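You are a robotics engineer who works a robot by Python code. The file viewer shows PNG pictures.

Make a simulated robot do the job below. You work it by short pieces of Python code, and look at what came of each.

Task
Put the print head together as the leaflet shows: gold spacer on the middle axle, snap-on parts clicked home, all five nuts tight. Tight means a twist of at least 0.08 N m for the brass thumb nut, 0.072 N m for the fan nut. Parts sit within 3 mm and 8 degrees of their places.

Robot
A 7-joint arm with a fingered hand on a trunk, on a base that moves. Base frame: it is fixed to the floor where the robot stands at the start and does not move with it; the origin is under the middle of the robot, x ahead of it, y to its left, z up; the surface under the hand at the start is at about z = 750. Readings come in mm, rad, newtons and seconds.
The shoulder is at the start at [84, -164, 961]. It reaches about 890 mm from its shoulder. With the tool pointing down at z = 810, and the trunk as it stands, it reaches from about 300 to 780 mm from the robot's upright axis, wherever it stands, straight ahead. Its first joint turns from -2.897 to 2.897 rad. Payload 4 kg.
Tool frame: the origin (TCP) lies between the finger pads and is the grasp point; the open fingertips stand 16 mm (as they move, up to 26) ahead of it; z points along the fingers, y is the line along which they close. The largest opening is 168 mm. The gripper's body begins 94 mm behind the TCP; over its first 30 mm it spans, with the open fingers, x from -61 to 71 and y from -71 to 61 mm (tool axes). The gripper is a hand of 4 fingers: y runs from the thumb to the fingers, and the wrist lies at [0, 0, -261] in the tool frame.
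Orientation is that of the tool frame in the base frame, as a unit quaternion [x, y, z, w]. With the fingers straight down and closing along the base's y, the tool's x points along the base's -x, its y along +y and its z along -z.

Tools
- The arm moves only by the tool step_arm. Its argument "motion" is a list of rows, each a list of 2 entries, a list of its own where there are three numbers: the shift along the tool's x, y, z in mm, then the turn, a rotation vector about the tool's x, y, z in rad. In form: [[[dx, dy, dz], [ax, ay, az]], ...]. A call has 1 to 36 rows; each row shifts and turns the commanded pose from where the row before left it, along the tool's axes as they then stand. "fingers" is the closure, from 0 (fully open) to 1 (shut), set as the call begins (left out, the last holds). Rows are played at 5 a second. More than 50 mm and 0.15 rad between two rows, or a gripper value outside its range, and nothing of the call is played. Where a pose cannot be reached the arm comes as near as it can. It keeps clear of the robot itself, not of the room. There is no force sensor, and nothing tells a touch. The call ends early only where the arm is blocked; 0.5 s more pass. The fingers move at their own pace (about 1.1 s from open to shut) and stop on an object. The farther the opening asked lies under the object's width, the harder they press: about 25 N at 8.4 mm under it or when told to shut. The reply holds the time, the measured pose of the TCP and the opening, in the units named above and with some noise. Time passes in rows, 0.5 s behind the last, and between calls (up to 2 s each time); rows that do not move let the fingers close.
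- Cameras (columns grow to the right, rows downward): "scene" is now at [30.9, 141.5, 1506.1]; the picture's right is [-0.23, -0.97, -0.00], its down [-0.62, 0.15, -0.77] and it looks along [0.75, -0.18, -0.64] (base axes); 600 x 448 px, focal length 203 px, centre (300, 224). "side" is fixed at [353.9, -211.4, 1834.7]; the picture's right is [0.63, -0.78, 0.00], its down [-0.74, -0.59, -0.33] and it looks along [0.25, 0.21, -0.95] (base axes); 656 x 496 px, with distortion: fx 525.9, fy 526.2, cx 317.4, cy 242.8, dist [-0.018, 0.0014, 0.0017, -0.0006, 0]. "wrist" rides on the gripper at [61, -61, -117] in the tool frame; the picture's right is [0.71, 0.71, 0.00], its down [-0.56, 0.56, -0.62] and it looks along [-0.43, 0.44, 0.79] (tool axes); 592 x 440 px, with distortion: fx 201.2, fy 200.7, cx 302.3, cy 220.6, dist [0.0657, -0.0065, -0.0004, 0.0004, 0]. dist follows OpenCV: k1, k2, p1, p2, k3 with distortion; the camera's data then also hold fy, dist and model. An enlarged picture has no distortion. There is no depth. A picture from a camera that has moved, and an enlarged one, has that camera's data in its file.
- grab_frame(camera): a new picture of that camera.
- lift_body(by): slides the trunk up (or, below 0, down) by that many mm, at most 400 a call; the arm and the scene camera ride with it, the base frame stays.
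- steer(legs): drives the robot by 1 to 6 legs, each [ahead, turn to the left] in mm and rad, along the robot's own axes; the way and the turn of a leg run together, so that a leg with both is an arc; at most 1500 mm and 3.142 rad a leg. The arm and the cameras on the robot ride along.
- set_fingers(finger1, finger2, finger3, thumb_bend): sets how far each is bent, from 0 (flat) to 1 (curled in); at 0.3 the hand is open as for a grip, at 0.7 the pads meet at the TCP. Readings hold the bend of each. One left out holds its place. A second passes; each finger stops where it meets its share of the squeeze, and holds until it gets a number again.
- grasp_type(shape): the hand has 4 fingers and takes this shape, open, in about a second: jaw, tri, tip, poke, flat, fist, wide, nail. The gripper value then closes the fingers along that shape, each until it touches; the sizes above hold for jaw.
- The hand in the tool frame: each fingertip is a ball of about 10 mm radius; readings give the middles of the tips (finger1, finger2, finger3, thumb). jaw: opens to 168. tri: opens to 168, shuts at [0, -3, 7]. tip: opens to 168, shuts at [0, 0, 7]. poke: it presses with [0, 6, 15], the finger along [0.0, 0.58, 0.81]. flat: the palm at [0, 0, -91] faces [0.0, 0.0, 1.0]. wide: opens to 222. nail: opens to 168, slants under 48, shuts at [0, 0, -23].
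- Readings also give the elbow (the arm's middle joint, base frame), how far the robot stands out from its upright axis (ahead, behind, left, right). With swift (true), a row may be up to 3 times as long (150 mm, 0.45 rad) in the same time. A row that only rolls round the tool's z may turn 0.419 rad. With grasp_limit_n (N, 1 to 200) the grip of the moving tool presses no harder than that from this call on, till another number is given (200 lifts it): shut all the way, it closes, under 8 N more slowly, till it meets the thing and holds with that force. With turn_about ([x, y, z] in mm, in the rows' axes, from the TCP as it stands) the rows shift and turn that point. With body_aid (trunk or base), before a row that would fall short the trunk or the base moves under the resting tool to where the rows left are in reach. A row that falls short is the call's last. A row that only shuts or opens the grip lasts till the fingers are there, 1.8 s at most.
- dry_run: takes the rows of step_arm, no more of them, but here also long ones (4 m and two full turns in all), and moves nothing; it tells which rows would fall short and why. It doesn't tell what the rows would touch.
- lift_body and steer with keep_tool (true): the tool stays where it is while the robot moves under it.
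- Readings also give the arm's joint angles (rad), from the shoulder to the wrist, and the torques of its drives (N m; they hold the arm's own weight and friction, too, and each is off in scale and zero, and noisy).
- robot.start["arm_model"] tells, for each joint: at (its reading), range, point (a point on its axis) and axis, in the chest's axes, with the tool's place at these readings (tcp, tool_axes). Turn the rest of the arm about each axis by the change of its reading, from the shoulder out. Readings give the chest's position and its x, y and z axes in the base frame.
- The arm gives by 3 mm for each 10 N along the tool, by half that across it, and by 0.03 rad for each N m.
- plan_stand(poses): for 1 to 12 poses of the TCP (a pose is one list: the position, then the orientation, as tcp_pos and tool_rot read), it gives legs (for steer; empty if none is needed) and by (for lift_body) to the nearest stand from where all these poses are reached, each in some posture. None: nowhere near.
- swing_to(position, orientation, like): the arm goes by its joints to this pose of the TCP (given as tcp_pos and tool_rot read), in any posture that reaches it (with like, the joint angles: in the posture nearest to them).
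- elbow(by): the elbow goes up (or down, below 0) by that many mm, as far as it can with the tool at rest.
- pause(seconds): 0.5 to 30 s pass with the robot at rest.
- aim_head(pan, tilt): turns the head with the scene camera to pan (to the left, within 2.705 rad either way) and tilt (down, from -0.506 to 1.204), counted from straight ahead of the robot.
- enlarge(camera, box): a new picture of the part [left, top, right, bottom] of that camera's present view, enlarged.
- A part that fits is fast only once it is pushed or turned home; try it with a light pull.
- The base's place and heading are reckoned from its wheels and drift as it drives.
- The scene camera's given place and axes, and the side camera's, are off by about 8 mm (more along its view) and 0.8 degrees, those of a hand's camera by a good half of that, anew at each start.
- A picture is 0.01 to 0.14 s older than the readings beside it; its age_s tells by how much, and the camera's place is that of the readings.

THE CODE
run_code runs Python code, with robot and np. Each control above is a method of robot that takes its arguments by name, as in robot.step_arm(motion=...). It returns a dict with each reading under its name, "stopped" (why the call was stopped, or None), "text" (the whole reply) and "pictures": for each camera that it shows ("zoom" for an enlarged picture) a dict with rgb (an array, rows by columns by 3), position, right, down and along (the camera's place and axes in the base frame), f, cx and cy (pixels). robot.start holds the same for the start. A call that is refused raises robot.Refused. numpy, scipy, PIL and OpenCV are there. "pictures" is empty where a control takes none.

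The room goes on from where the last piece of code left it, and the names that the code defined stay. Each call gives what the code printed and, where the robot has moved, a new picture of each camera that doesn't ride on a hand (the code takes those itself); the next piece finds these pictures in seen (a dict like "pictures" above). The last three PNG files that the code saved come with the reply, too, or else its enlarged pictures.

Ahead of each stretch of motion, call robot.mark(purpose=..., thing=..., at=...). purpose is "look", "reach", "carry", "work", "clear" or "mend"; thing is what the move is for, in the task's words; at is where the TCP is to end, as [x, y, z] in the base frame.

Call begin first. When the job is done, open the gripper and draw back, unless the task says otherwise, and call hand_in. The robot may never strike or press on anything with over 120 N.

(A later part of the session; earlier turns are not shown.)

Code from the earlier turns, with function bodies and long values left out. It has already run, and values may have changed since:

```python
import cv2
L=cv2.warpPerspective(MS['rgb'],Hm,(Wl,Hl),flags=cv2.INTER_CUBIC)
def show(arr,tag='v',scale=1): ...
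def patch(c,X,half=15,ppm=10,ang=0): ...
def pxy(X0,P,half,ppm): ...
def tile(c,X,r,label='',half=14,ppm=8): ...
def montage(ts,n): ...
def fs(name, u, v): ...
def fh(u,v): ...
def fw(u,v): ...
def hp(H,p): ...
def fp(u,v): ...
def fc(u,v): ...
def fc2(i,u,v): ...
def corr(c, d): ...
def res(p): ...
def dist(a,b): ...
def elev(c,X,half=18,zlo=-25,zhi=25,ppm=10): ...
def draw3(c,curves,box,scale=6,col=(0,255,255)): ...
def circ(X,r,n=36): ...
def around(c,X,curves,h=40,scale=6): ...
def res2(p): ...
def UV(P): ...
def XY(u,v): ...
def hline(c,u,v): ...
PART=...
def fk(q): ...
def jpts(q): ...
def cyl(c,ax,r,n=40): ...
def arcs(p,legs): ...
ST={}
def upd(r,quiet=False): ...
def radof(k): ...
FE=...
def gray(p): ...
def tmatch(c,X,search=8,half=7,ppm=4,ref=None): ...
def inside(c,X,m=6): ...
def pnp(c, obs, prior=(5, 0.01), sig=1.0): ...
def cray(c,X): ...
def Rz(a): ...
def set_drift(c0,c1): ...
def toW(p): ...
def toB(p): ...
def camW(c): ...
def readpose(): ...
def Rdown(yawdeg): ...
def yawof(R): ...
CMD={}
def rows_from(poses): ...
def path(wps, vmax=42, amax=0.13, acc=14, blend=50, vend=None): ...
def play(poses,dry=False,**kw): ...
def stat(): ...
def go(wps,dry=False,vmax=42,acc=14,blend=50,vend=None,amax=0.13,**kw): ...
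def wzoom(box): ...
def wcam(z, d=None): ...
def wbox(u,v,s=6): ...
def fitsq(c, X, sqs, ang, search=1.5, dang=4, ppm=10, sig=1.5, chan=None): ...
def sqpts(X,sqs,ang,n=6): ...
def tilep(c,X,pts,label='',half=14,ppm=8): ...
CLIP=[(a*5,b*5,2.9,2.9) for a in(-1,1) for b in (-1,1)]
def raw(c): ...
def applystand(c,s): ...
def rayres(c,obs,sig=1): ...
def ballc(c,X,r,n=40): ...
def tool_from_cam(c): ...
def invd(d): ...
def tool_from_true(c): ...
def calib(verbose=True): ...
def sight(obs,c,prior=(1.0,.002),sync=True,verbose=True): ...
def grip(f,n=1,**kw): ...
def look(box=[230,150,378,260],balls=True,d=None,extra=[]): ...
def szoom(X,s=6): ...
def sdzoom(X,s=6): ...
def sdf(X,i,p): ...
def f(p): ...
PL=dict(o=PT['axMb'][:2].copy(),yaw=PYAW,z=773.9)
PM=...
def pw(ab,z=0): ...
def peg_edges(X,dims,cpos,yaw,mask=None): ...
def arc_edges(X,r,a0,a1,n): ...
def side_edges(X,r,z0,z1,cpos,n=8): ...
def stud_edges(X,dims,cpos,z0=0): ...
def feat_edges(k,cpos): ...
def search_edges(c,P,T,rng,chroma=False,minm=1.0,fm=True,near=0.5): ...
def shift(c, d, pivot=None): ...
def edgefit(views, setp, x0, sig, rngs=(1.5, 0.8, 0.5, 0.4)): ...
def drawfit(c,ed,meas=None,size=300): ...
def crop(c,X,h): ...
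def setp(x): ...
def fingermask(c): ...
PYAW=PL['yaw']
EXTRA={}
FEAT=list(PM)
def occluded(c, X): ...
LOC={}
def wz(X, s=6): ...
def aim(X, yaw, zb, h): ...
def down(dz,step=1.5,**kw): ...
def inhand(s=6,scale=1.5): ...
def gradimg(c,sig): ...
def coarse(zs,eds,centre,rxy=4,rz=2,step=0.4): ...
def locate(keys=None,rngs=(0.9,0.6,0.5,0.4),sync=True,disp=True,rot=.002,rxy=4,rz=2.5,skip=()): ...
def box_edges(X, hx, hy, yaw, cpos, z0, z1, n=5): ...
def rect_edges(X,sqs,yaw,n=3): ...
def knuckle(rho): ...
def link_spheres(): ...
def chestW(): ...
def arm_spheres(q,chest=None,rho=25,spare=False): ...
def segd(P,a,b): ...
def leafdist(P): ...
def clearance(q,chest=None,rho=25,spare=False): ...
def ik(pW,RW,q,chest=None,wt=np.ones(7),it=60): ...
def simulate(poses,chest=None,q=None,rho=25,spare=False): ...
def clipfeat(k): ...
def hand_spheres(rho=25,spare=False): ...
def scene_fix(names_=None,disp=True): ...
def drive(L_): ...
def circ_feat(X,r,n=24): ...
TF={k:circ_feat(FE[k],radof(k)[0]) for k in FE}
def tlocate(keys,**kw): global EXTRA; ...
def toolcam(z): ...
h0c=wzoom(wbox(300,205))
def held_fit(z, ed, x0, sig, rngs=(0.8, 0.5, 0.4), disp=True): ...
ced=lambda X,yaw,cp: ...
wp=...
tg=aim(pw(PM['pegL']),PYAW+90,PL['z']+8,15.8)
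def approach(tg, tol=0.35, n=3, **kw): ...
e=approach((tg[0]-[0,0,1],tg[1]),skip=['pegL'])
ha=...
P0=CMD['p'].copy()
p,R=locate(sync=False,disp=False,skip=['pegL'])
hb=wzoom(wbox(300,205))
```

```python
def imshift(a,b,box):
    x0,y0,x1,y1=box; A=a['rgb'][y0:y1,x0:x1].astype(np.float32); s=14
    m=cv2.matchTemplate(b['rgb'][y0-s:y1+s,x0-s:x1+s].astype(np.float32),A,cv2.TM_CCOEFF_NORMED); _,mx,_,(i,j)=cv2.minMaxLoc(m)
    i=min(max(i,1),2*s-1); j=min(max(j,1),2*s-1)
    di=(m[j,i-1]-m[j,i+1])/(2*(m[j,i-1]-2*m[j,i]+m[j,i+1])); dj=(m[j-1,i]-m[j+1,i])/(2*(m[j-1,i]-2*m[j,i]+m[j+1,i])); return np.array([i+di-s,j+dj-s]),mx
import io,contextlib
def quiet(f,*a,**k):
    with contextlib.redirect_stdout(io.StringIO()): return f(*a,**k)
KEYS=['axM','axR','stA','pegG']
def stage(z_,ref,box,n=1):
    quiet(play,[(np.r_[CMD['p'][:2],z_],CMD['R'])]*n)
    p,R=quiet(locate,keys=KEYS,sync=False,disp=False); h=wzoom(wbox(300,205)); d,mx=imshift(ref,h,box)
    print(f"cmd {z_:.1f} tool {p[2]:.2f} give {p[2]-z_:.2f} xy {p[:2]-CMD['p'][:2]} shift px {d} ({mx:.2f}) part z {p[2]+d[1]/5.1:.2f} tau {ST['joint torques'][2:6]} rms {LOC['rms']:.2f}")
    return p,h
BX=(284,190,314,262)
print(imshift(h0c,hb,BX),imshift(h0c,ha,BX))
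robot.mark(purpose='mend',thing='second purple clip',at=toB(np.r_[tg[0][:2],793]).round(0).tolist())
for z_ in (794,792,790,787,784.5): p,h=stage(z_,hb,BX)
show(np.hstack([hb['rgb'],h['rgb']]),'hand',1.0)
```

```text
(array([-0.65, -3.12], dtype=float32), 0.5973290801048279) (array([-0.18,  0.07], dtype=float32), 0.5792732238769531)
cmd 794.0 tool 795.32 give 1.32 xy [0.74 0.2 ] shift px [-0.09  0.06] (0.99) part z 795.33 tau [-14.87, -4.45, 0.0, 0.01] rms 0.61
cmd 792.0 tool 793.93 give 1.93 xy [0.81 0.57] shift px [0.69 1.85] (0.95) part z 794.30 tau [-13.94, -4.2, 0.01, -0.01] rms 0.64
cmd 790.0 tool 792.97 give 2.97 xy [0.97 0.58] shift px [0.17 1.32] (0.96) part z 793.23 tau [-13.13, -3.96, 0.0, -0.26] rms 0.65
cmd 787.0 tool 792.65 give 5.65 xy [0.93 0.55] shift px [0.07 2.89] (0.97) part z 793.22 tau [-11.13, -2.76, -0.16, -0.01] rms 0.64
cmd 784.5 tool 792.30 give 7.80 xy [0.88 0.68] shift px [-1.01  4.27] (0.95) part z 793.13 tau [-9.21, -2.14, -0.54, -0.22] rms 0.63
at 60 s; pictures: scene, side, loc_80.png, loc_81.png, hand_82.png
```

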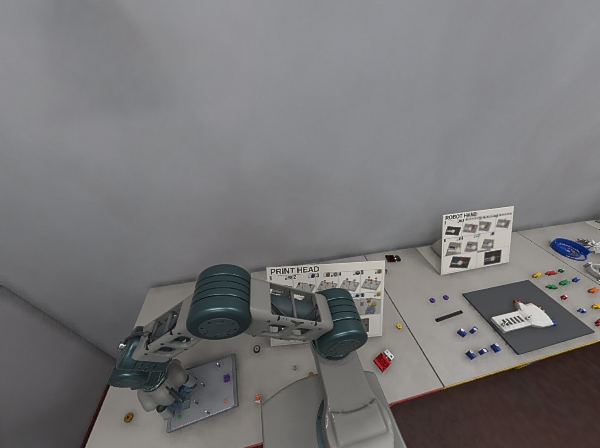

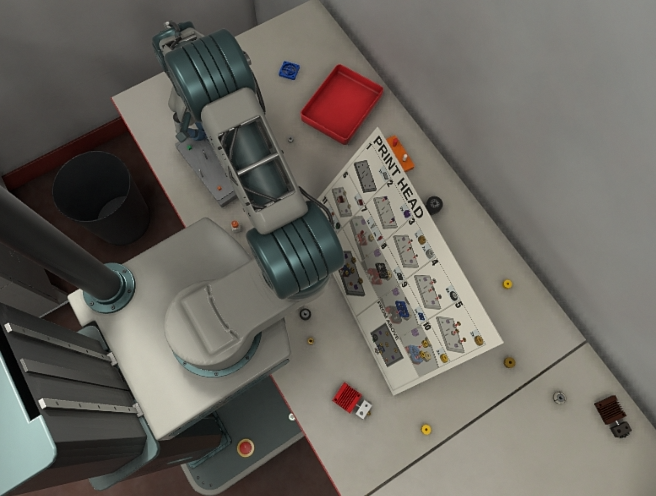

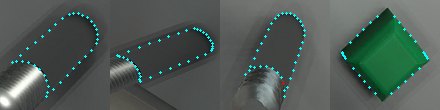

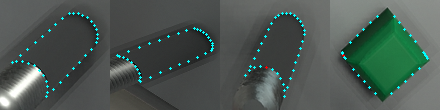

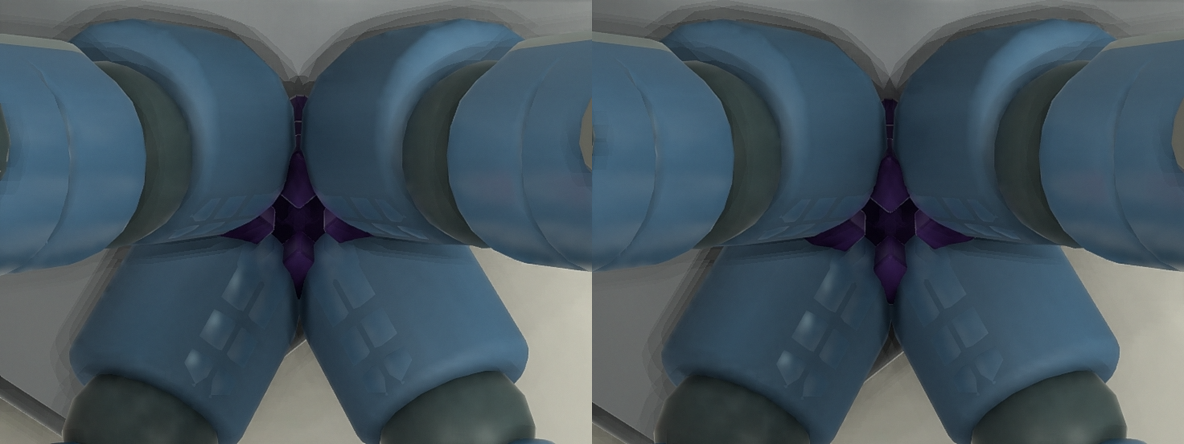

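```python
robot.mark(purpose='work',thing='second purple clip',at=toB(np.r_[tg[0][:2],793]).round(0).tolist())
quiet(play,[(np.r_[CMD['p'][:2],z_],CMD['R']) for z_ in (789,792)])
p,h=stage(793.4,hb,BX)
```

```text
cmd 793.4 tool 793.43 give 0.03 xy [0.76 0.51] shift px [-0.3   0.16] (0.97) part z 793.46 tau [-14.7, -3.99, -0.62, 0.53] rms 0.61
at 62 s; pictures: scene, side, loc_83.png
```

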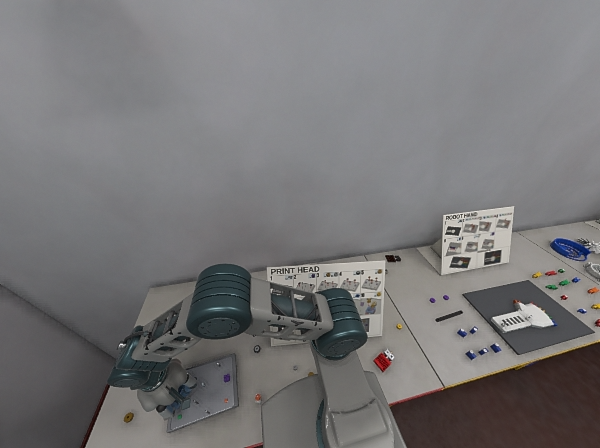

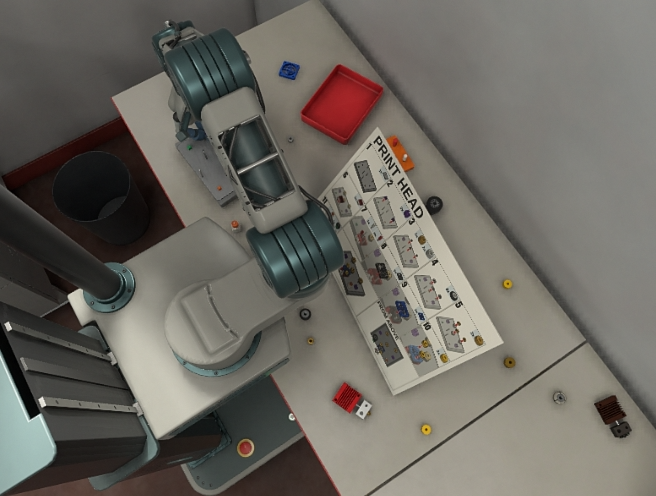

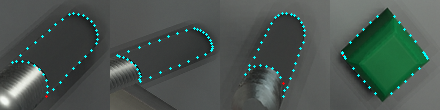

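```python
robot.mark(purpose='clear',thing='second purple clip',at=toB(np.r_[CMD['p'][:2],850]).round(0).tolist())
quiet(play,[(np.r_[CMD['p'][:2],792.5],CMD['R'])]*3,fingers=0.82)
go([(np.r_[CMD['p'][:2],850],None)],vmax=18,acc=7)
FEAT.remove('pegL')
p,R=locate(disp=False,sync=False)
def seat_check(k):
    X=pw(PM[k],15.8); z=wz(X); X2,a,s=fitsq(z,X,CLIP,PYAW); d=(z['position']-X2); d/=d[2]; e=(X2-X)[:2]
    print(k,'offset',e,'yaw',a-PYAW,'height error if centred',-(e@d[:2])/(d[:2]@d[:2])); return tilep(z,X2,sqpts(X2,CLIP,a),k,half=20,ppm=10)
t=seat_check('pegL'); EXTRA['clipL']=clipfeat('pegL')
ic=cv2.resize(L[150:250,1015:1115],(400,400),interpolation=cv2.INTER_CUBIC); ic2=cv2.resize(L[380:440,1425:1485],(400,400),interpolation=cv2.INTER_CUBIC); ic3=cv2.resize(L[150:250,745:845],(400,400),interpolation=cv2.INTER_CUBIC)
show(np.hstack([t,ic,ic2,ic3]),'seat')
```

```text
t 64.9 read-cmd [ 2.13 -1.6   2.85] [ 0.4  -0.05  0.15] cmd [688.41 381.36 850.  ] 75.9 w 29.9 tips [-0.4, 23.3, 7.5] [-0.5, -24.4, 6.9] 
 q [0.005, -1.515, 0.712, 1.567, -0.005, 0.855, -0.136] tau [-0.8, 0.16, -14.03, -5.28, -0.02, 0.1, 0.02] chest z 1097.5
sight [689.36 381.8  851.52] yaw 75.91 tilt [0.03 0.43] | -cmd [0.96 0.44 1.52] -0.01 | -read [-1.17  2.04 -1.33] 
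   fix [-1.18  2.36 -0.44 -0.03 -0.01 -0.05] sd [0.21 0.17 0.09] {'axM': 35, 'axR': 35, 'stA': 35, 'stB': 35, 'pegG': 29, 'clipR': 48} rms 0.65
pegL offset [0.1  0.07] yaw 0.4727771240592453 height error if centred 0.27244997228430173
at 65 s; pictures: scene, side, loc_84.png, seat_85.png
```

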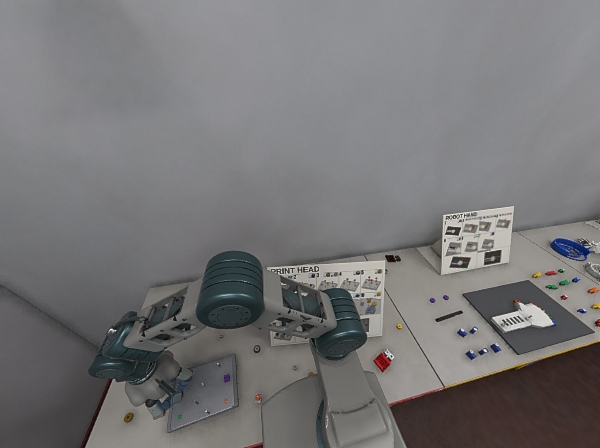

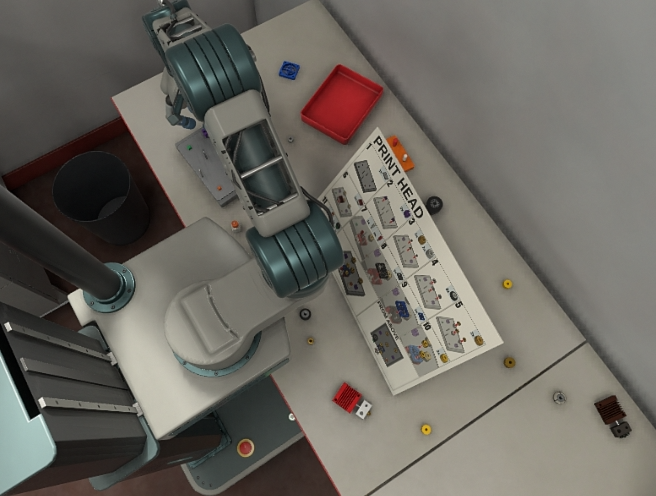

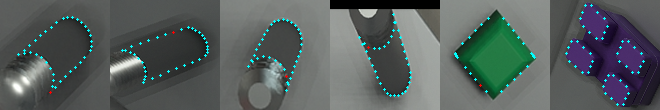

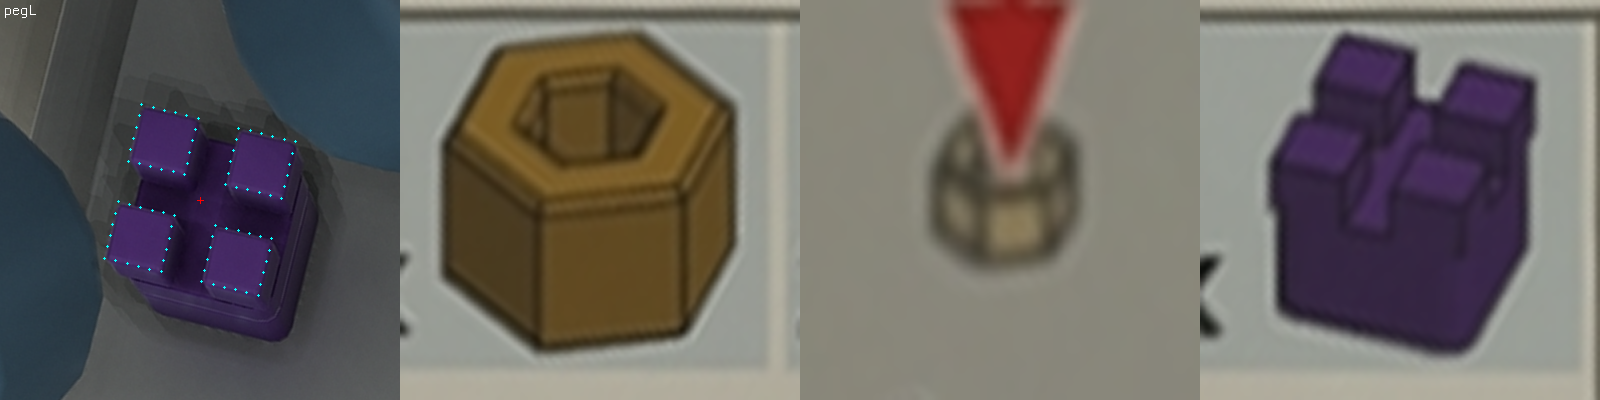

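```python
s1=PART['spacer1']; CMD['p']=p.copy()
robot.mark(purpose='reach',thing='grey spacer',at=toB(s1+[0,0,10]).round(0).tolist())
wp=[(np.r_[s1[:2],845],-19),(np.r_[s1[:2],792],-19)]
simulate(path(wp+[(np.r_[s1[:2],766],-19)]),spare=True)
r=upd(robot.grasp_type(shape='tip'))
go(wp,blend=30,vend=4,fingers=0.85); print(ST['fingertips'])
w=robot.grab_frame(camera='wrist')['pictures']['wrist']; show(w['rgb'],'w',2)
```

```text
sim: end q [ 0.24 -1.35  0.87  1.65  0.    0.62  1.12] err 0.0 min clearance (arm-leaf, arm-wall, hand-leaf, hand-wall) [132. 208.  52. 209.] at end [132. 208.  62. 209.]
t 69.6 read-cmd [-0.1  -3.14 -1.48] [0.31 0.03 0.28] cmd [804.66 232.42 792.  ] -19.0 w 24.5 tips [0.0, 22.0, 7.1] [0.1, -22.4, 6.9] 
 q [0.297, -1.405, 0.824, 1.639, -0.005, 0.674, 1.115] tau [0.15, -0.51, -14.58, -4.1, 0.0, -0.09, 0.0] chest z 1101.0
[[124.2, -0.8, -13.4], [0.0, 22.0, 7.1], [-124.0, 0.0, -13.9], [0.1, -22.4, 6.9]]
at 70 s; pictures: scene, side, w_86.png
```

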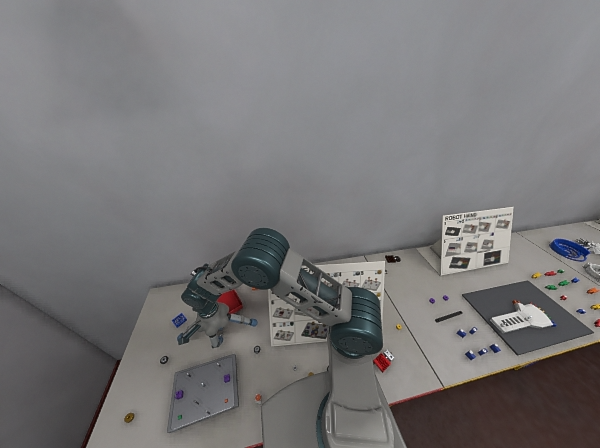

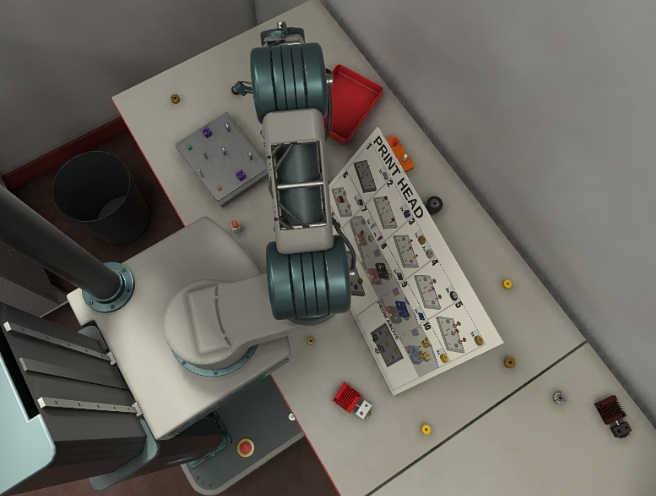

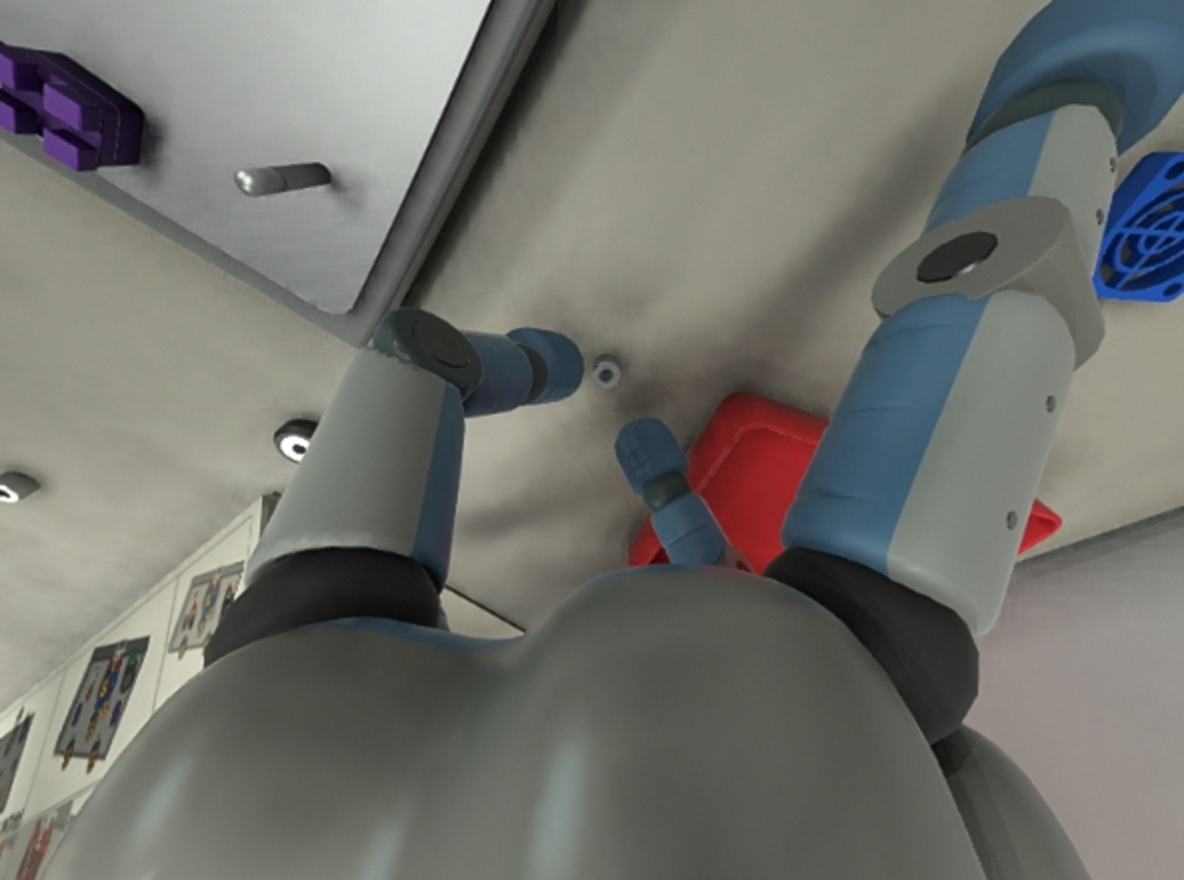

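```python
def cyl_edges(X,cp,r,h,rh,ch=0.0,top=True,n=16):
    # X = centre of the top face; r outer radius, rh radius of the hole's rim, ch chamfer
    d=(cp-X)[:2]; a=np.arctan2(d[1],d[0]); parts=[arc_edges(X,rh,0,2*np.pi*(1-1/n),n)] if rh else []
    if top: parts.append(arc_edges(X-[0,0,ch*.6],r-ch*.4,a+np.pi-1.3,a+np.pi+1.3,13))
    if h: parts+=[side_edges(X,r,-h+ch+.5,-ch-.5,cp,4),arc_edges(X-[0,0,h-ch],r,a-1.2,a+1.2,11)]
    P=np.concatenate([p[0] for p in parts]); return P,np.concatenate([p[1] for p in parts]),np.ones(len(P),bool)
def cyl_feat(X,*a,**k): X=np.array(X); return (X,lambda cp:cyl_edges(X,cp,*a,**k))
for k in ('spacer1','spacer2'): TF[k]=cyl_feat(FE[k],6,8,3.3,0.5)
p,R=tlocate(['spacer1','axR','clipR'],sync=False)
GC=np.array([0.3,-0.7,0])
def over(X,yaw,z): return (np.r_[X[:2]-(Rdown(yaw)@GC)[:2],z],yaw)
print(p-over(s1,-19,792)[0])
```

```text
sight [803.3  229.68 789.8 ] yaw -18.81 tilt [-0.06  0.38] | -cmd [-1.37 -2.74 -2.2 ] 0.19 | -read [-1.27  0.4  -0.72] 
   fix [-0.87  1.41 -0.54 -0.04  0.06 -0.06] sd [0.22 0.26 0.16] {'spacer1': 37, 'axR': 35, 'clipR': 38} rms 1.02
[-1.93 -2.23 -2.2 ]
at 70 s; pictures: loc_87.png
```

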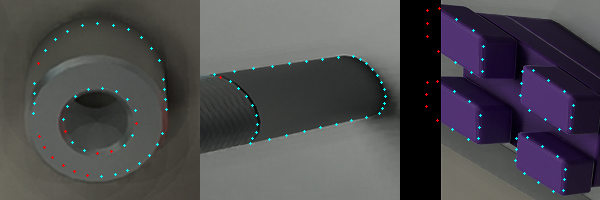

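```python
def fit_dims(z,X,x0,sig,mk):
    st_={}
    def setp(x): st_['x']=x
    e=lambda cp: mk(X+np.r_[st_['x'][:2],0],cp,st_['x'][2:])
    x,s,meas=edgefit([((lambda x:z),e,False)],setp,np.r_[0,0,x0],np.r_[1,1,sig],rngs=(.7,.5,.35,.3)); print(x,np.sqrt(np.mean(s.fun**2)).round(2)); return x,drawfit(z,e,meas[0],500)
z=wz(s1)
x,im=fit_dims(z,s1,[6.2,8,3.2],[.5,1,.5],lambda X,cp,p_:cyl_edges(X,cp,p_[0],p_[1],p_[2],0.5))
show(np.hstack([im,cv2.resize(patch(z,s1+np.r_[x[:2],0],10,25),(500,500))]),'dims')
```

```text
[-0.2  -0.33  6.35  8.06  3.34] 0.56
at 70 s; pictures: dims_88.png
```

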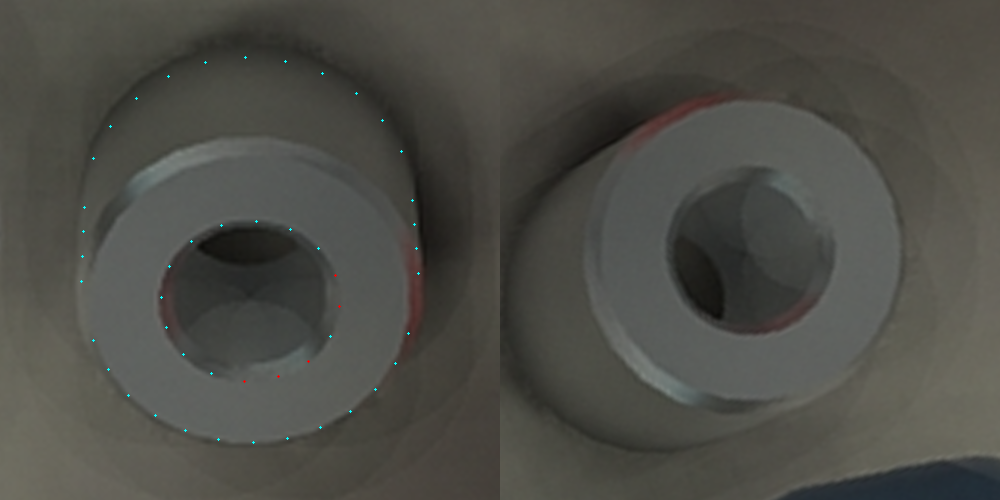

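```python
for k in ('spacer1','spacer2'): TF[k]=cyl_feat(FE[k],6.38,8.2,3.35,0.5)
p,R=tlocate(['spacer1','axR','clipR'],sync=False)
tg=over(s1,-19,766.5)
CMD['p']=0.6*p+0.4*CMD['p']
go([(np.r_[tg[0][:2],780],-19),tg],vmax=7,acc=5,blend=5,vend=2.5)
p,R=tlocate(['spacer1','axR','clipR'],sync=False); print(p-tg[0])
h0=inhand()
```

```text
sight [803.46 229.96 789.93] yaw -18.7 tilt [-0.04  0.52] | -cmd [-1.21 -2.46 -2.07] 0.3 | -read [-1.1   0.68 -0.6 ] 
   fix [-0.9   1.31 -0.23  0.1   0.04  0.06] sd [0.21 0.37 0.19] {'spacer1': 44, 'axR': 35, 'clipR': 38} rms 0.78
t 70.9 read-cmd [ 0.84 -1.11  2.53] [0.47 0.   0.12] cmd [805.23 231.91 766.5 ] -19.0 w 24.5 tips [0.0, 22.0, 7.1] [0.1, -22.4, 6.9] 
 q [0.283, -1.388, 0.885, 1.623, -0.005, 0.628, 1.112] tau [0.05, -0.35, -14.57, -4.02, -0.06, -0.09, 0.0] chest z 1101.0
sight [805.74 231.29 767.42] yaw -18.47 tilt [0.07 0.37] | -cmd [ 0.51 -0.62  0.92] 0.53 | -read [-0.33  0.49 -1.61] 
   fix [-0.76  1.48  0.18  0.03  0.01  0.24] sd [0.34 0.24 0.14] {'spacer1': 47, 'axR': 36} rms 0.88
[ 0.51 -0.62  0.92]
at 71 s; pictures: scene, side, loc_89.png, loc_90.png, hand_91.png
```

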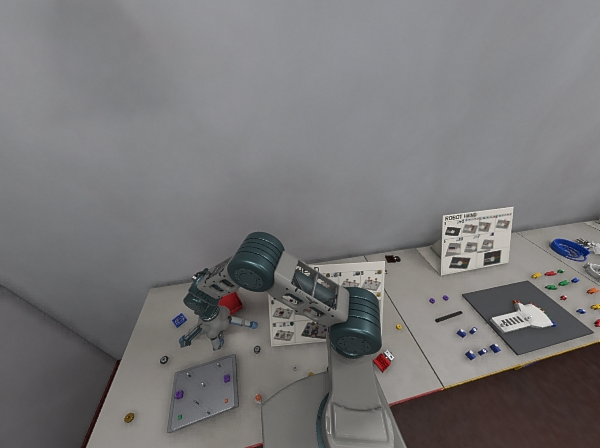

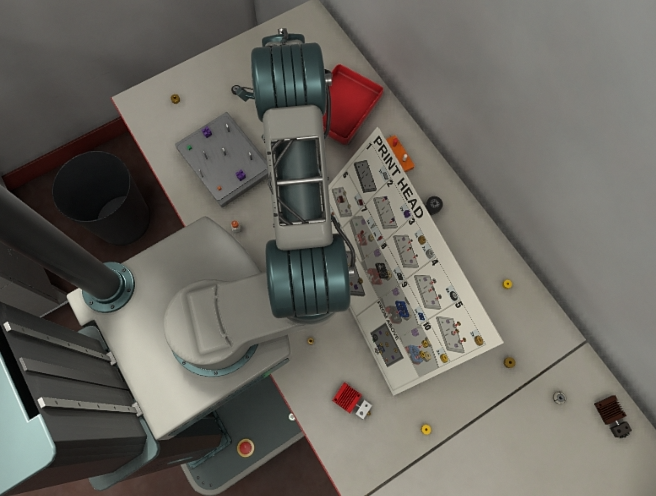

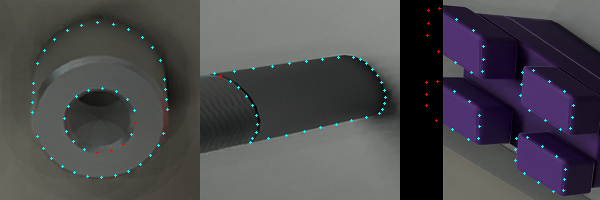

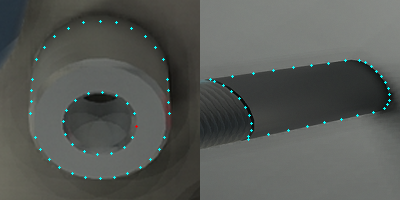

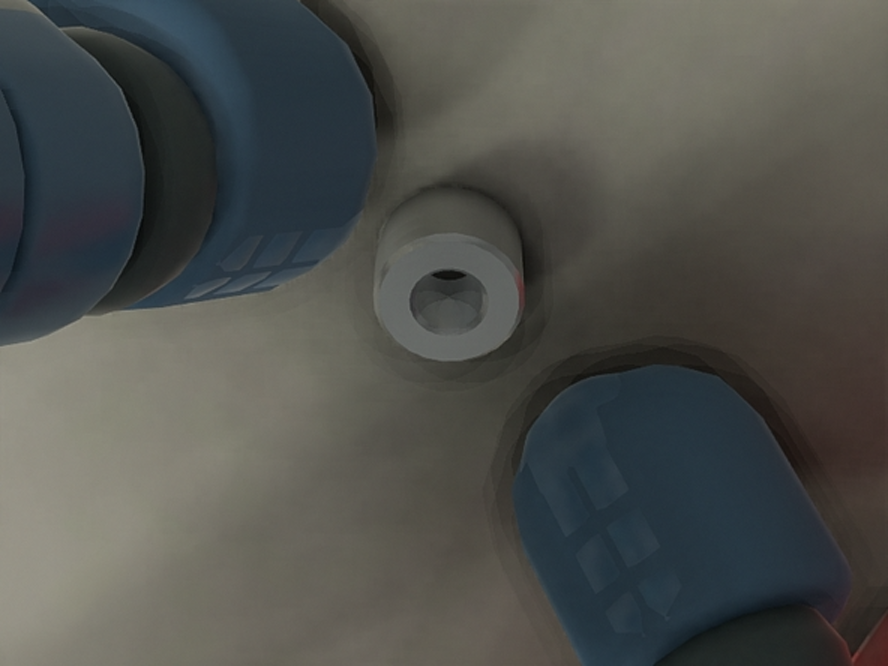

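```python
CMD['p']=p.copy()
play([(np.r_[tg[0][:2],z_],CMD['R']) for z_ in (766.3,765.2)]); stat()
p,R=tlocate(['spacer1','axR'],sync=False,disp=False); print(p-tg[0])
h1_=wzoom(wbox(300,205)); show(np.hstack([h0['rgb'],h1_['rgb']]),'hand',1.3)
```

```text
t 71.5 read-cmd [ 1.04 -1.31  1.83] [ 0.44 -0.16  0.37] cmd [805.23 231.91 765.2 ] -19.0 w 24.6 tips [0.0, 22.0, 7.1] [0.1, -22.4, 6.9] 
 q [0.281, -1.389, 0.888, 1.623, -0.005, 0.623, 1.114] tau [-1.02, 0.24, -12.56, -3.69, -0.12, -0.12, -0.02] chest z 1101.1
sight [804.95 231.95 765.96] yaw -18.5 tilt [0.15 0.49] | -cmd [-0.28  0.04  0.76] 0.5 | -read [-1.31  1.35 -1.07] 
   fix [-0.76  1.03  0.42  0.01  0.01  0.26] sd [0.33 0.22 0.14] {'spacer1': 48, 'axR': 36} rms 0.77
[-0.28  0.04 -0.54]
at 72 s; pictures: scene, side, loc_92.png, hand_93.png
```

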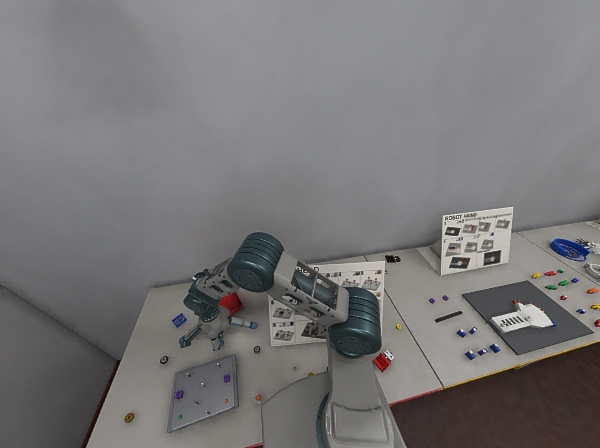

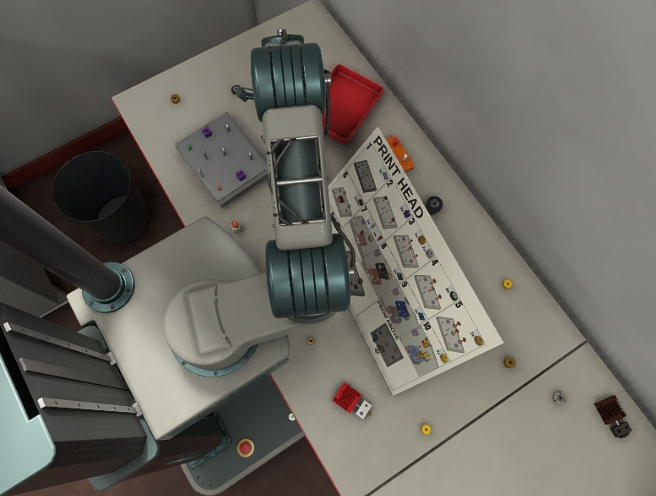

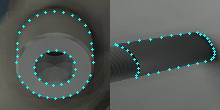

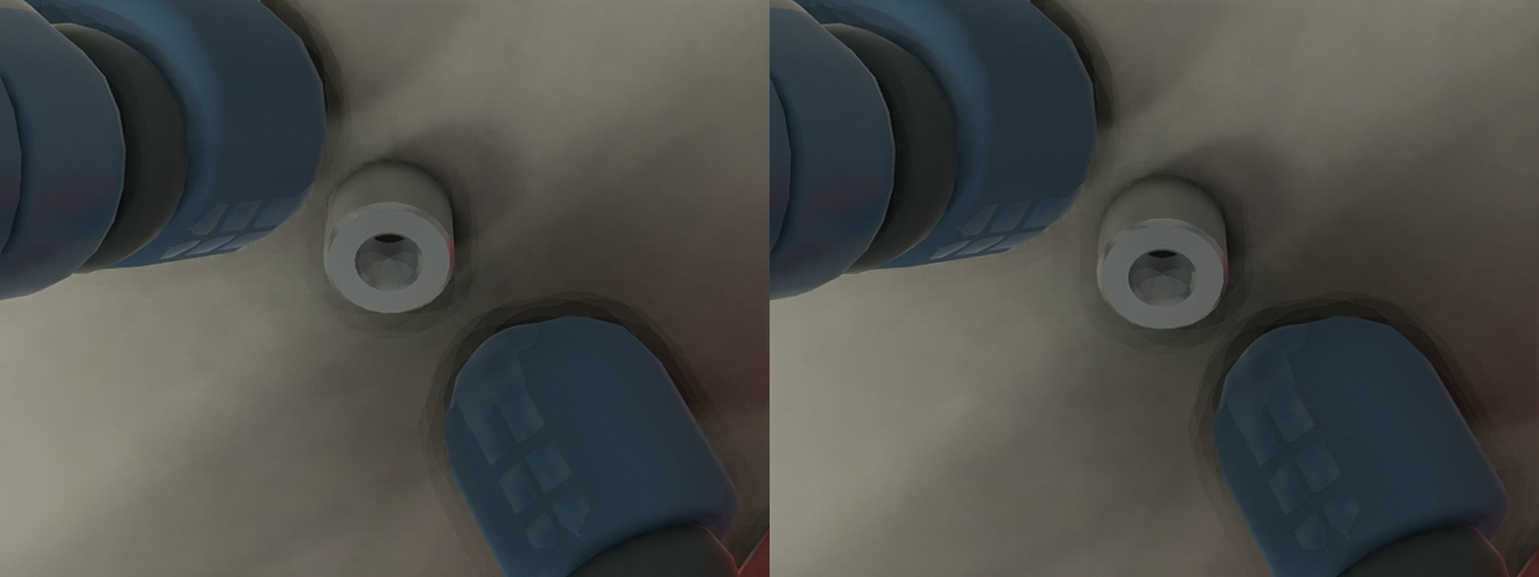

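```python
ZTOUCH=17.5
grip(1.0,grasp_limit_n=8)
ha=wzoom(wbox(300,205))
robot.mark(purpose='carry',thing='grey spacer',at=toB(pw(PM['axL'],18)).round(0).tolist())
go([(np.r_[CMD['p'][:2],790],None)],vmax=8,acc=4); print(ST['fingertips'])
hb=wzoom(wbox(300,205)); show(np.hstack([ha['rgb'],hb['rgb']]),'hand',1.5)
```

```text
t 72.3 read-cmd [ 1.24 -0.81  2.03] [0.47 0.   0.37] cmd [805.23 231.91 765.2 ] -19.0 w 9.3 tips [0.2, 15.7, 7.5] [0.6, -14.0, 7.1] 
 q [0.281, -1.388, 0.888, 1.621, -0.005, 0.625, 1.114] tau [-0.27, -0.08, -12.63, -3.26, 0.01, 0.0, 0.01] chest z 1101.0
 tips [[124.2, -0.8, -13.4], [0.2, 15.7, 7.5], [-124.0, 0.0, -13.9], [0.6, -14.0, 7.1]] bend [0.05, 0.67, 0.05, 0.68]
t 73.8 read-cmd [-0.37 -0.73 -0.17] [0.47 0.   0.37] cmd [805.23 231.91 790.  ] -19.0 w 0.0 tips [0.0, 7.3, 6.2] [-0.8, -7.1, 5.6] 
 q [0.279, -1.389, 0.827, 1.635, -0.005, 0.674, 1.115] tau [-0.53, 0.03, -13.99, -4.55, -0.01, -0.02, 0.02] chest z 1101.0
[[121.5, -0.8, -9.8], [0.0, 7.3, 6.2], [-120.4, 0.0, -9.2], [-0.8, -7.1, 5.6]]
at 74 s; pictures: scene, side, hand_94.png
```

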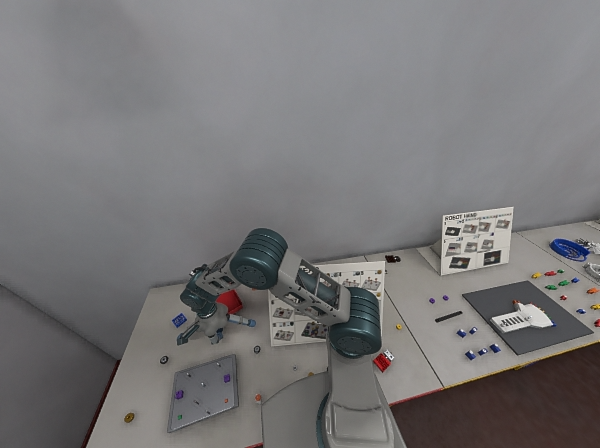

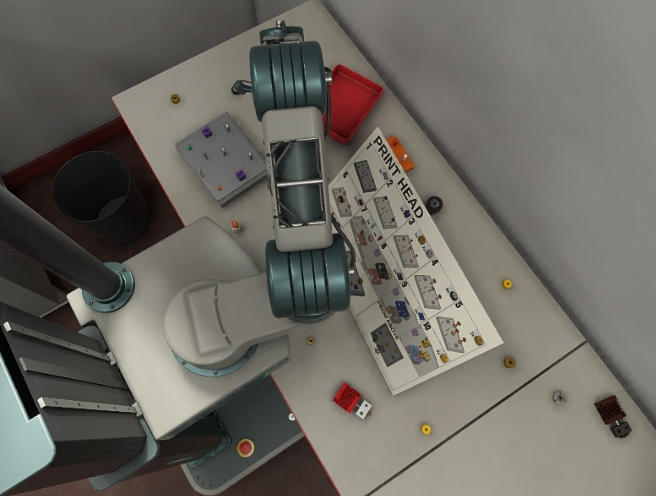

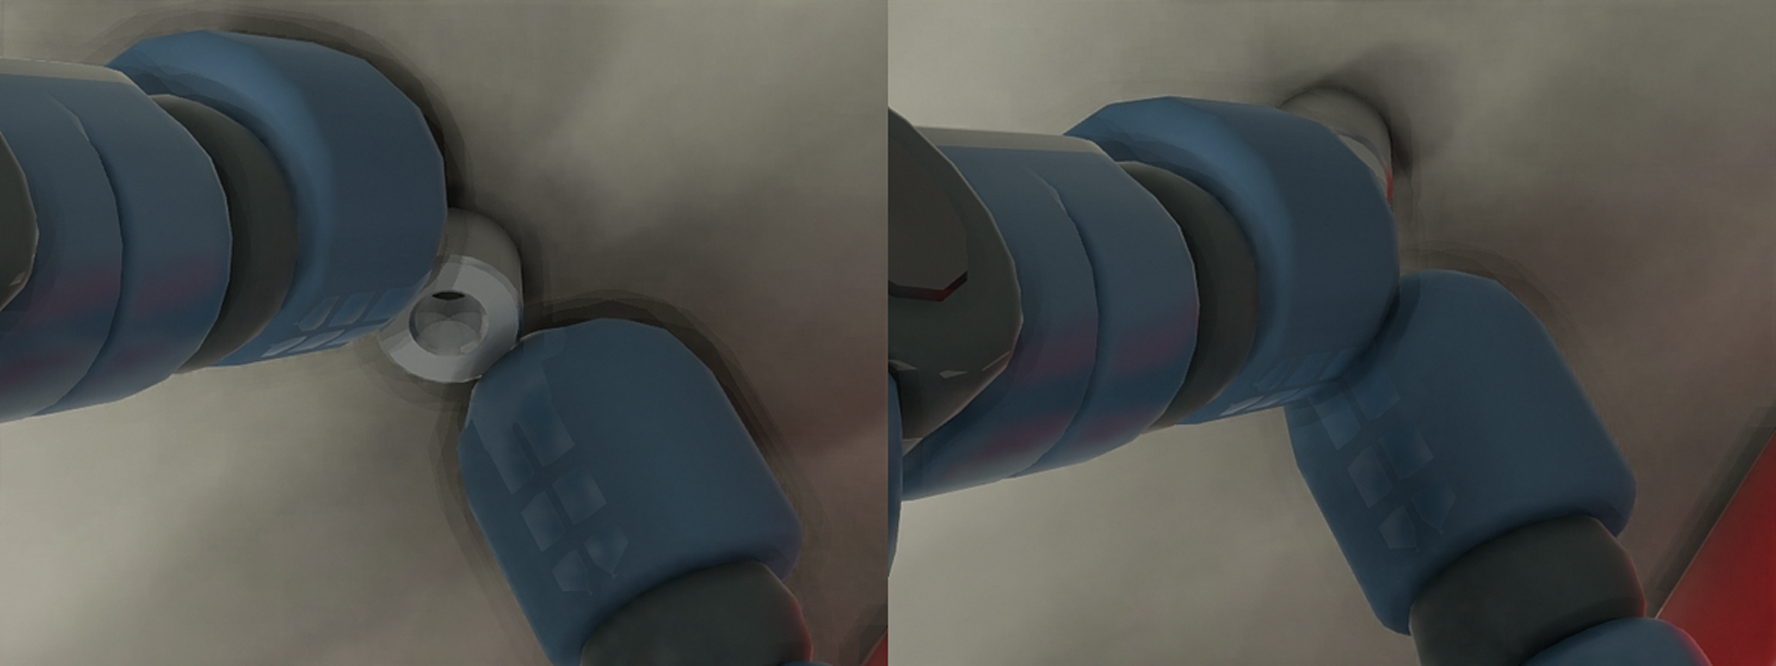

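```python
robot.mark(purpose='mend',thing='grey spacer',at=toB(s1+[0,0,10]).round(0).tolist())
quiet(grip,0.87)
go([(np.r_[tg[0][:2],766.0],-19)],vmax=6,acc=4,vend=2.5)
p,R=tlocate(['spacer1','axR'],sync=False,disp=False); print(p-tg[0]); print(ST['fingertips'])
h0=wzoom(wbox(300,205)); show(np.hstack([h1_['rgb'],h0['rgb']]),'hand',1.3)
```

```text
t 76.0 read-cmd [0.53 0.89 1.53] [0.47 0.   0.37] cmd [805.23 231.91 766.  ] -19.0 w 20.8 tips [0.9, 19.4, 7.0] [0.4, -20.2, 7.8] 
 q [0.271, -1.379, 0.885, 1.63, -0.005, 0.623, 1.115] tau [-0.54, -0.08, -13.59, -3.93, -0.08, -0.19, 0.02] chest z 1101.0
sight [805.56 233.16 768.15] yaw -18.85 tilt [0.08 0.39] | -cmd [0.34 1.25 2.15] 0.15 | -read [-0.2   0.36  0.62] 
   fix [-0.95  1.47  2.23 -0.05 -0.04 -0.11] sd [0.37 0.28 0.17] {'spacer1': 44, 'axR': 36} rms 0.9
[0.34 1.25 1.65]
[[124.1, 0.3, -12.4], [0.9, 19.4, 7.0], [-123.3, 0.2, -12.1], [0.4, -20.2, 7.8]]
at 76 s; pictures: scene, side, loc_95.png, hand_96.png
```

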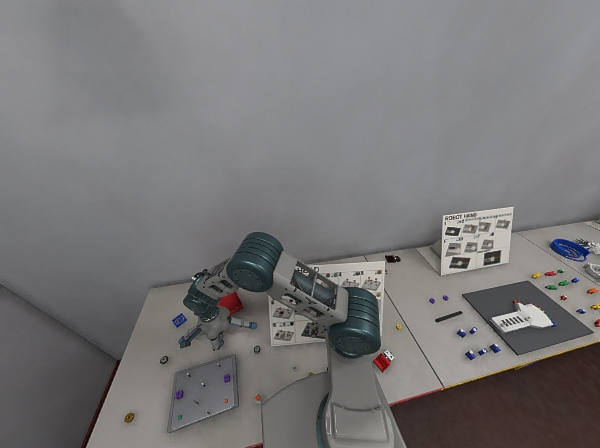

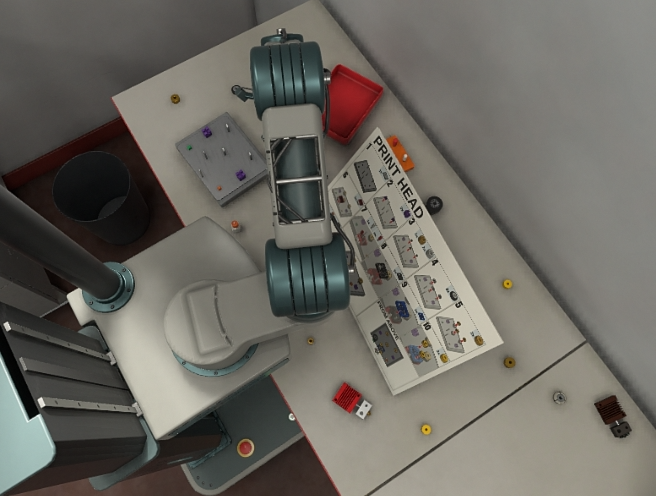

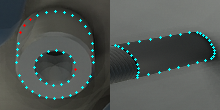

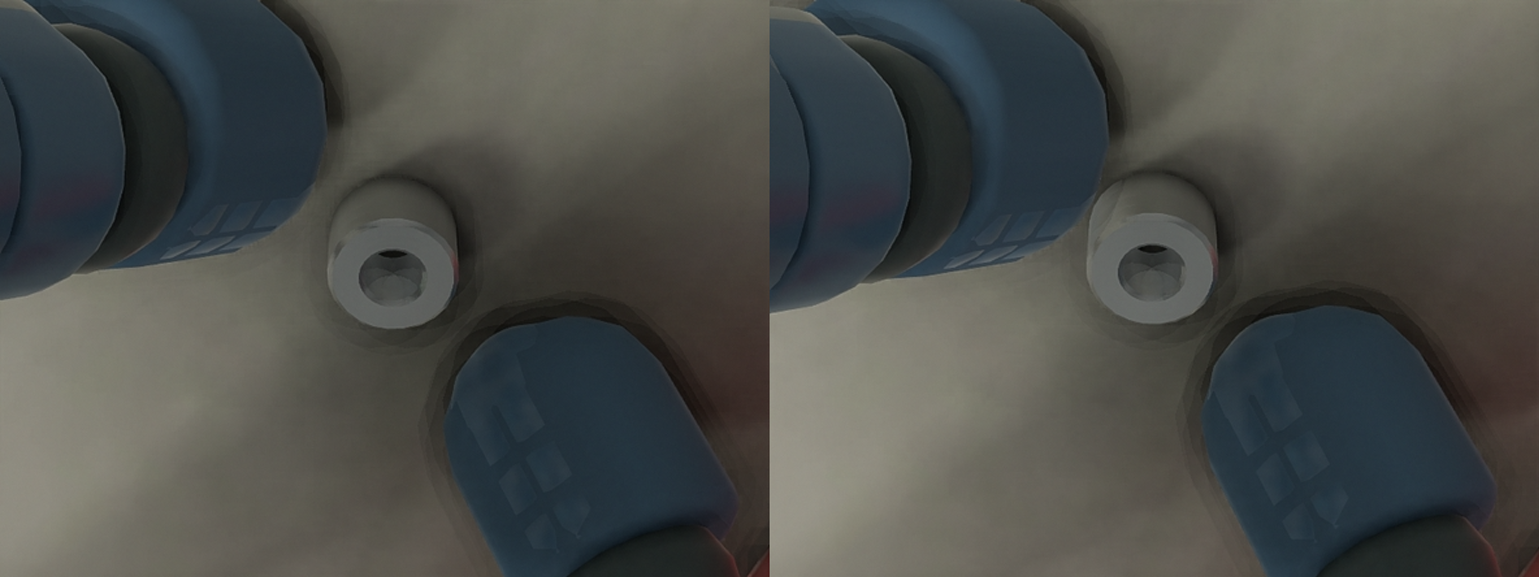

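```python
sped=lambda X,yaw,cp: cyl_edges(X,cp,6.38,8.2,3.35,0.5)
def held_find(z,ed,zt,rxy=2.5,sz=0.05,yaw0=0,syaw=.01):
    tc=toolcam(z); X=np.array([GC[1],GC[0],-zt])
    c0=coarse([tc],[lambda cp:ed(X,yaw0,cp)],np.zeros(3),rxy,0,0.25)
    return held_fit(z,ed,np.r_[X-c0,yaw0],[1,1,sz,syaw],rngs=(.5,.4,.3))
t,_,i1=held_find(h0,sped,9.7); t_,_,i2=held_find(h1_,sped,9.15); t_,_,i3=held_find(ha,sped,9.3)
d=CMD['R']@np.r_[(t-GC)[:2],0]; print(d)
P0=CMD['p']+d
play([(P0+[0,0,-0.1],CMD['R'])]); 
grip(1.0,n=6,grasp_limit_n=8)
ha2=wzoom(wbox(300,205)); t,_,i4=held_find(ha2,sped,9.7); show(np.hstack([ha['rgb'],ha2['rgb']]),'hand',1.5)
```

```text
held (tool frame) [-0.3  -1.35  9.69] yaw 0.0 n 44 rms 0.86
held (tool frame) [ 0.25 -0.45  9.14] yaw 0.0 n 47 rms 0.72
held (tool frame) [-0.28 -0.42  9.3 ] yaw 0.0 n 28 rms 0.88
[-0.81 -0.35  0.  ]
t 78.1 read-cmd [2.35 0.45 1.43] [0.47 0.   0.37] cmd [804.42 231.56 765.9 ] -19.0 w 8.9 tips [-0.2, 13.3, 5.6] [-0.1, -12.3, 6.5] 
 q [0.272, -1.381, 0.885, 1.63, -0.005, 0.62, 1.114] tau [-0.43, -0.15, -13.36, -3.65, -0.12, -0.04, 0.03] chest z 1101.0
 tips [[109.4, -0.5, -1.9], [-0.2, 13.3, 5.6], [-109.1, -0.2, -0.2], [-0.1, -12.3, 6.5]] bend [0.18, 0.69, 0.18, 0.68]
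held (tool frame) [-0.06  0.31  9.7 ] yaw 0.0 n 17 rms 0.65
at 78 s; pictures: scene, side, hand_97.png
```

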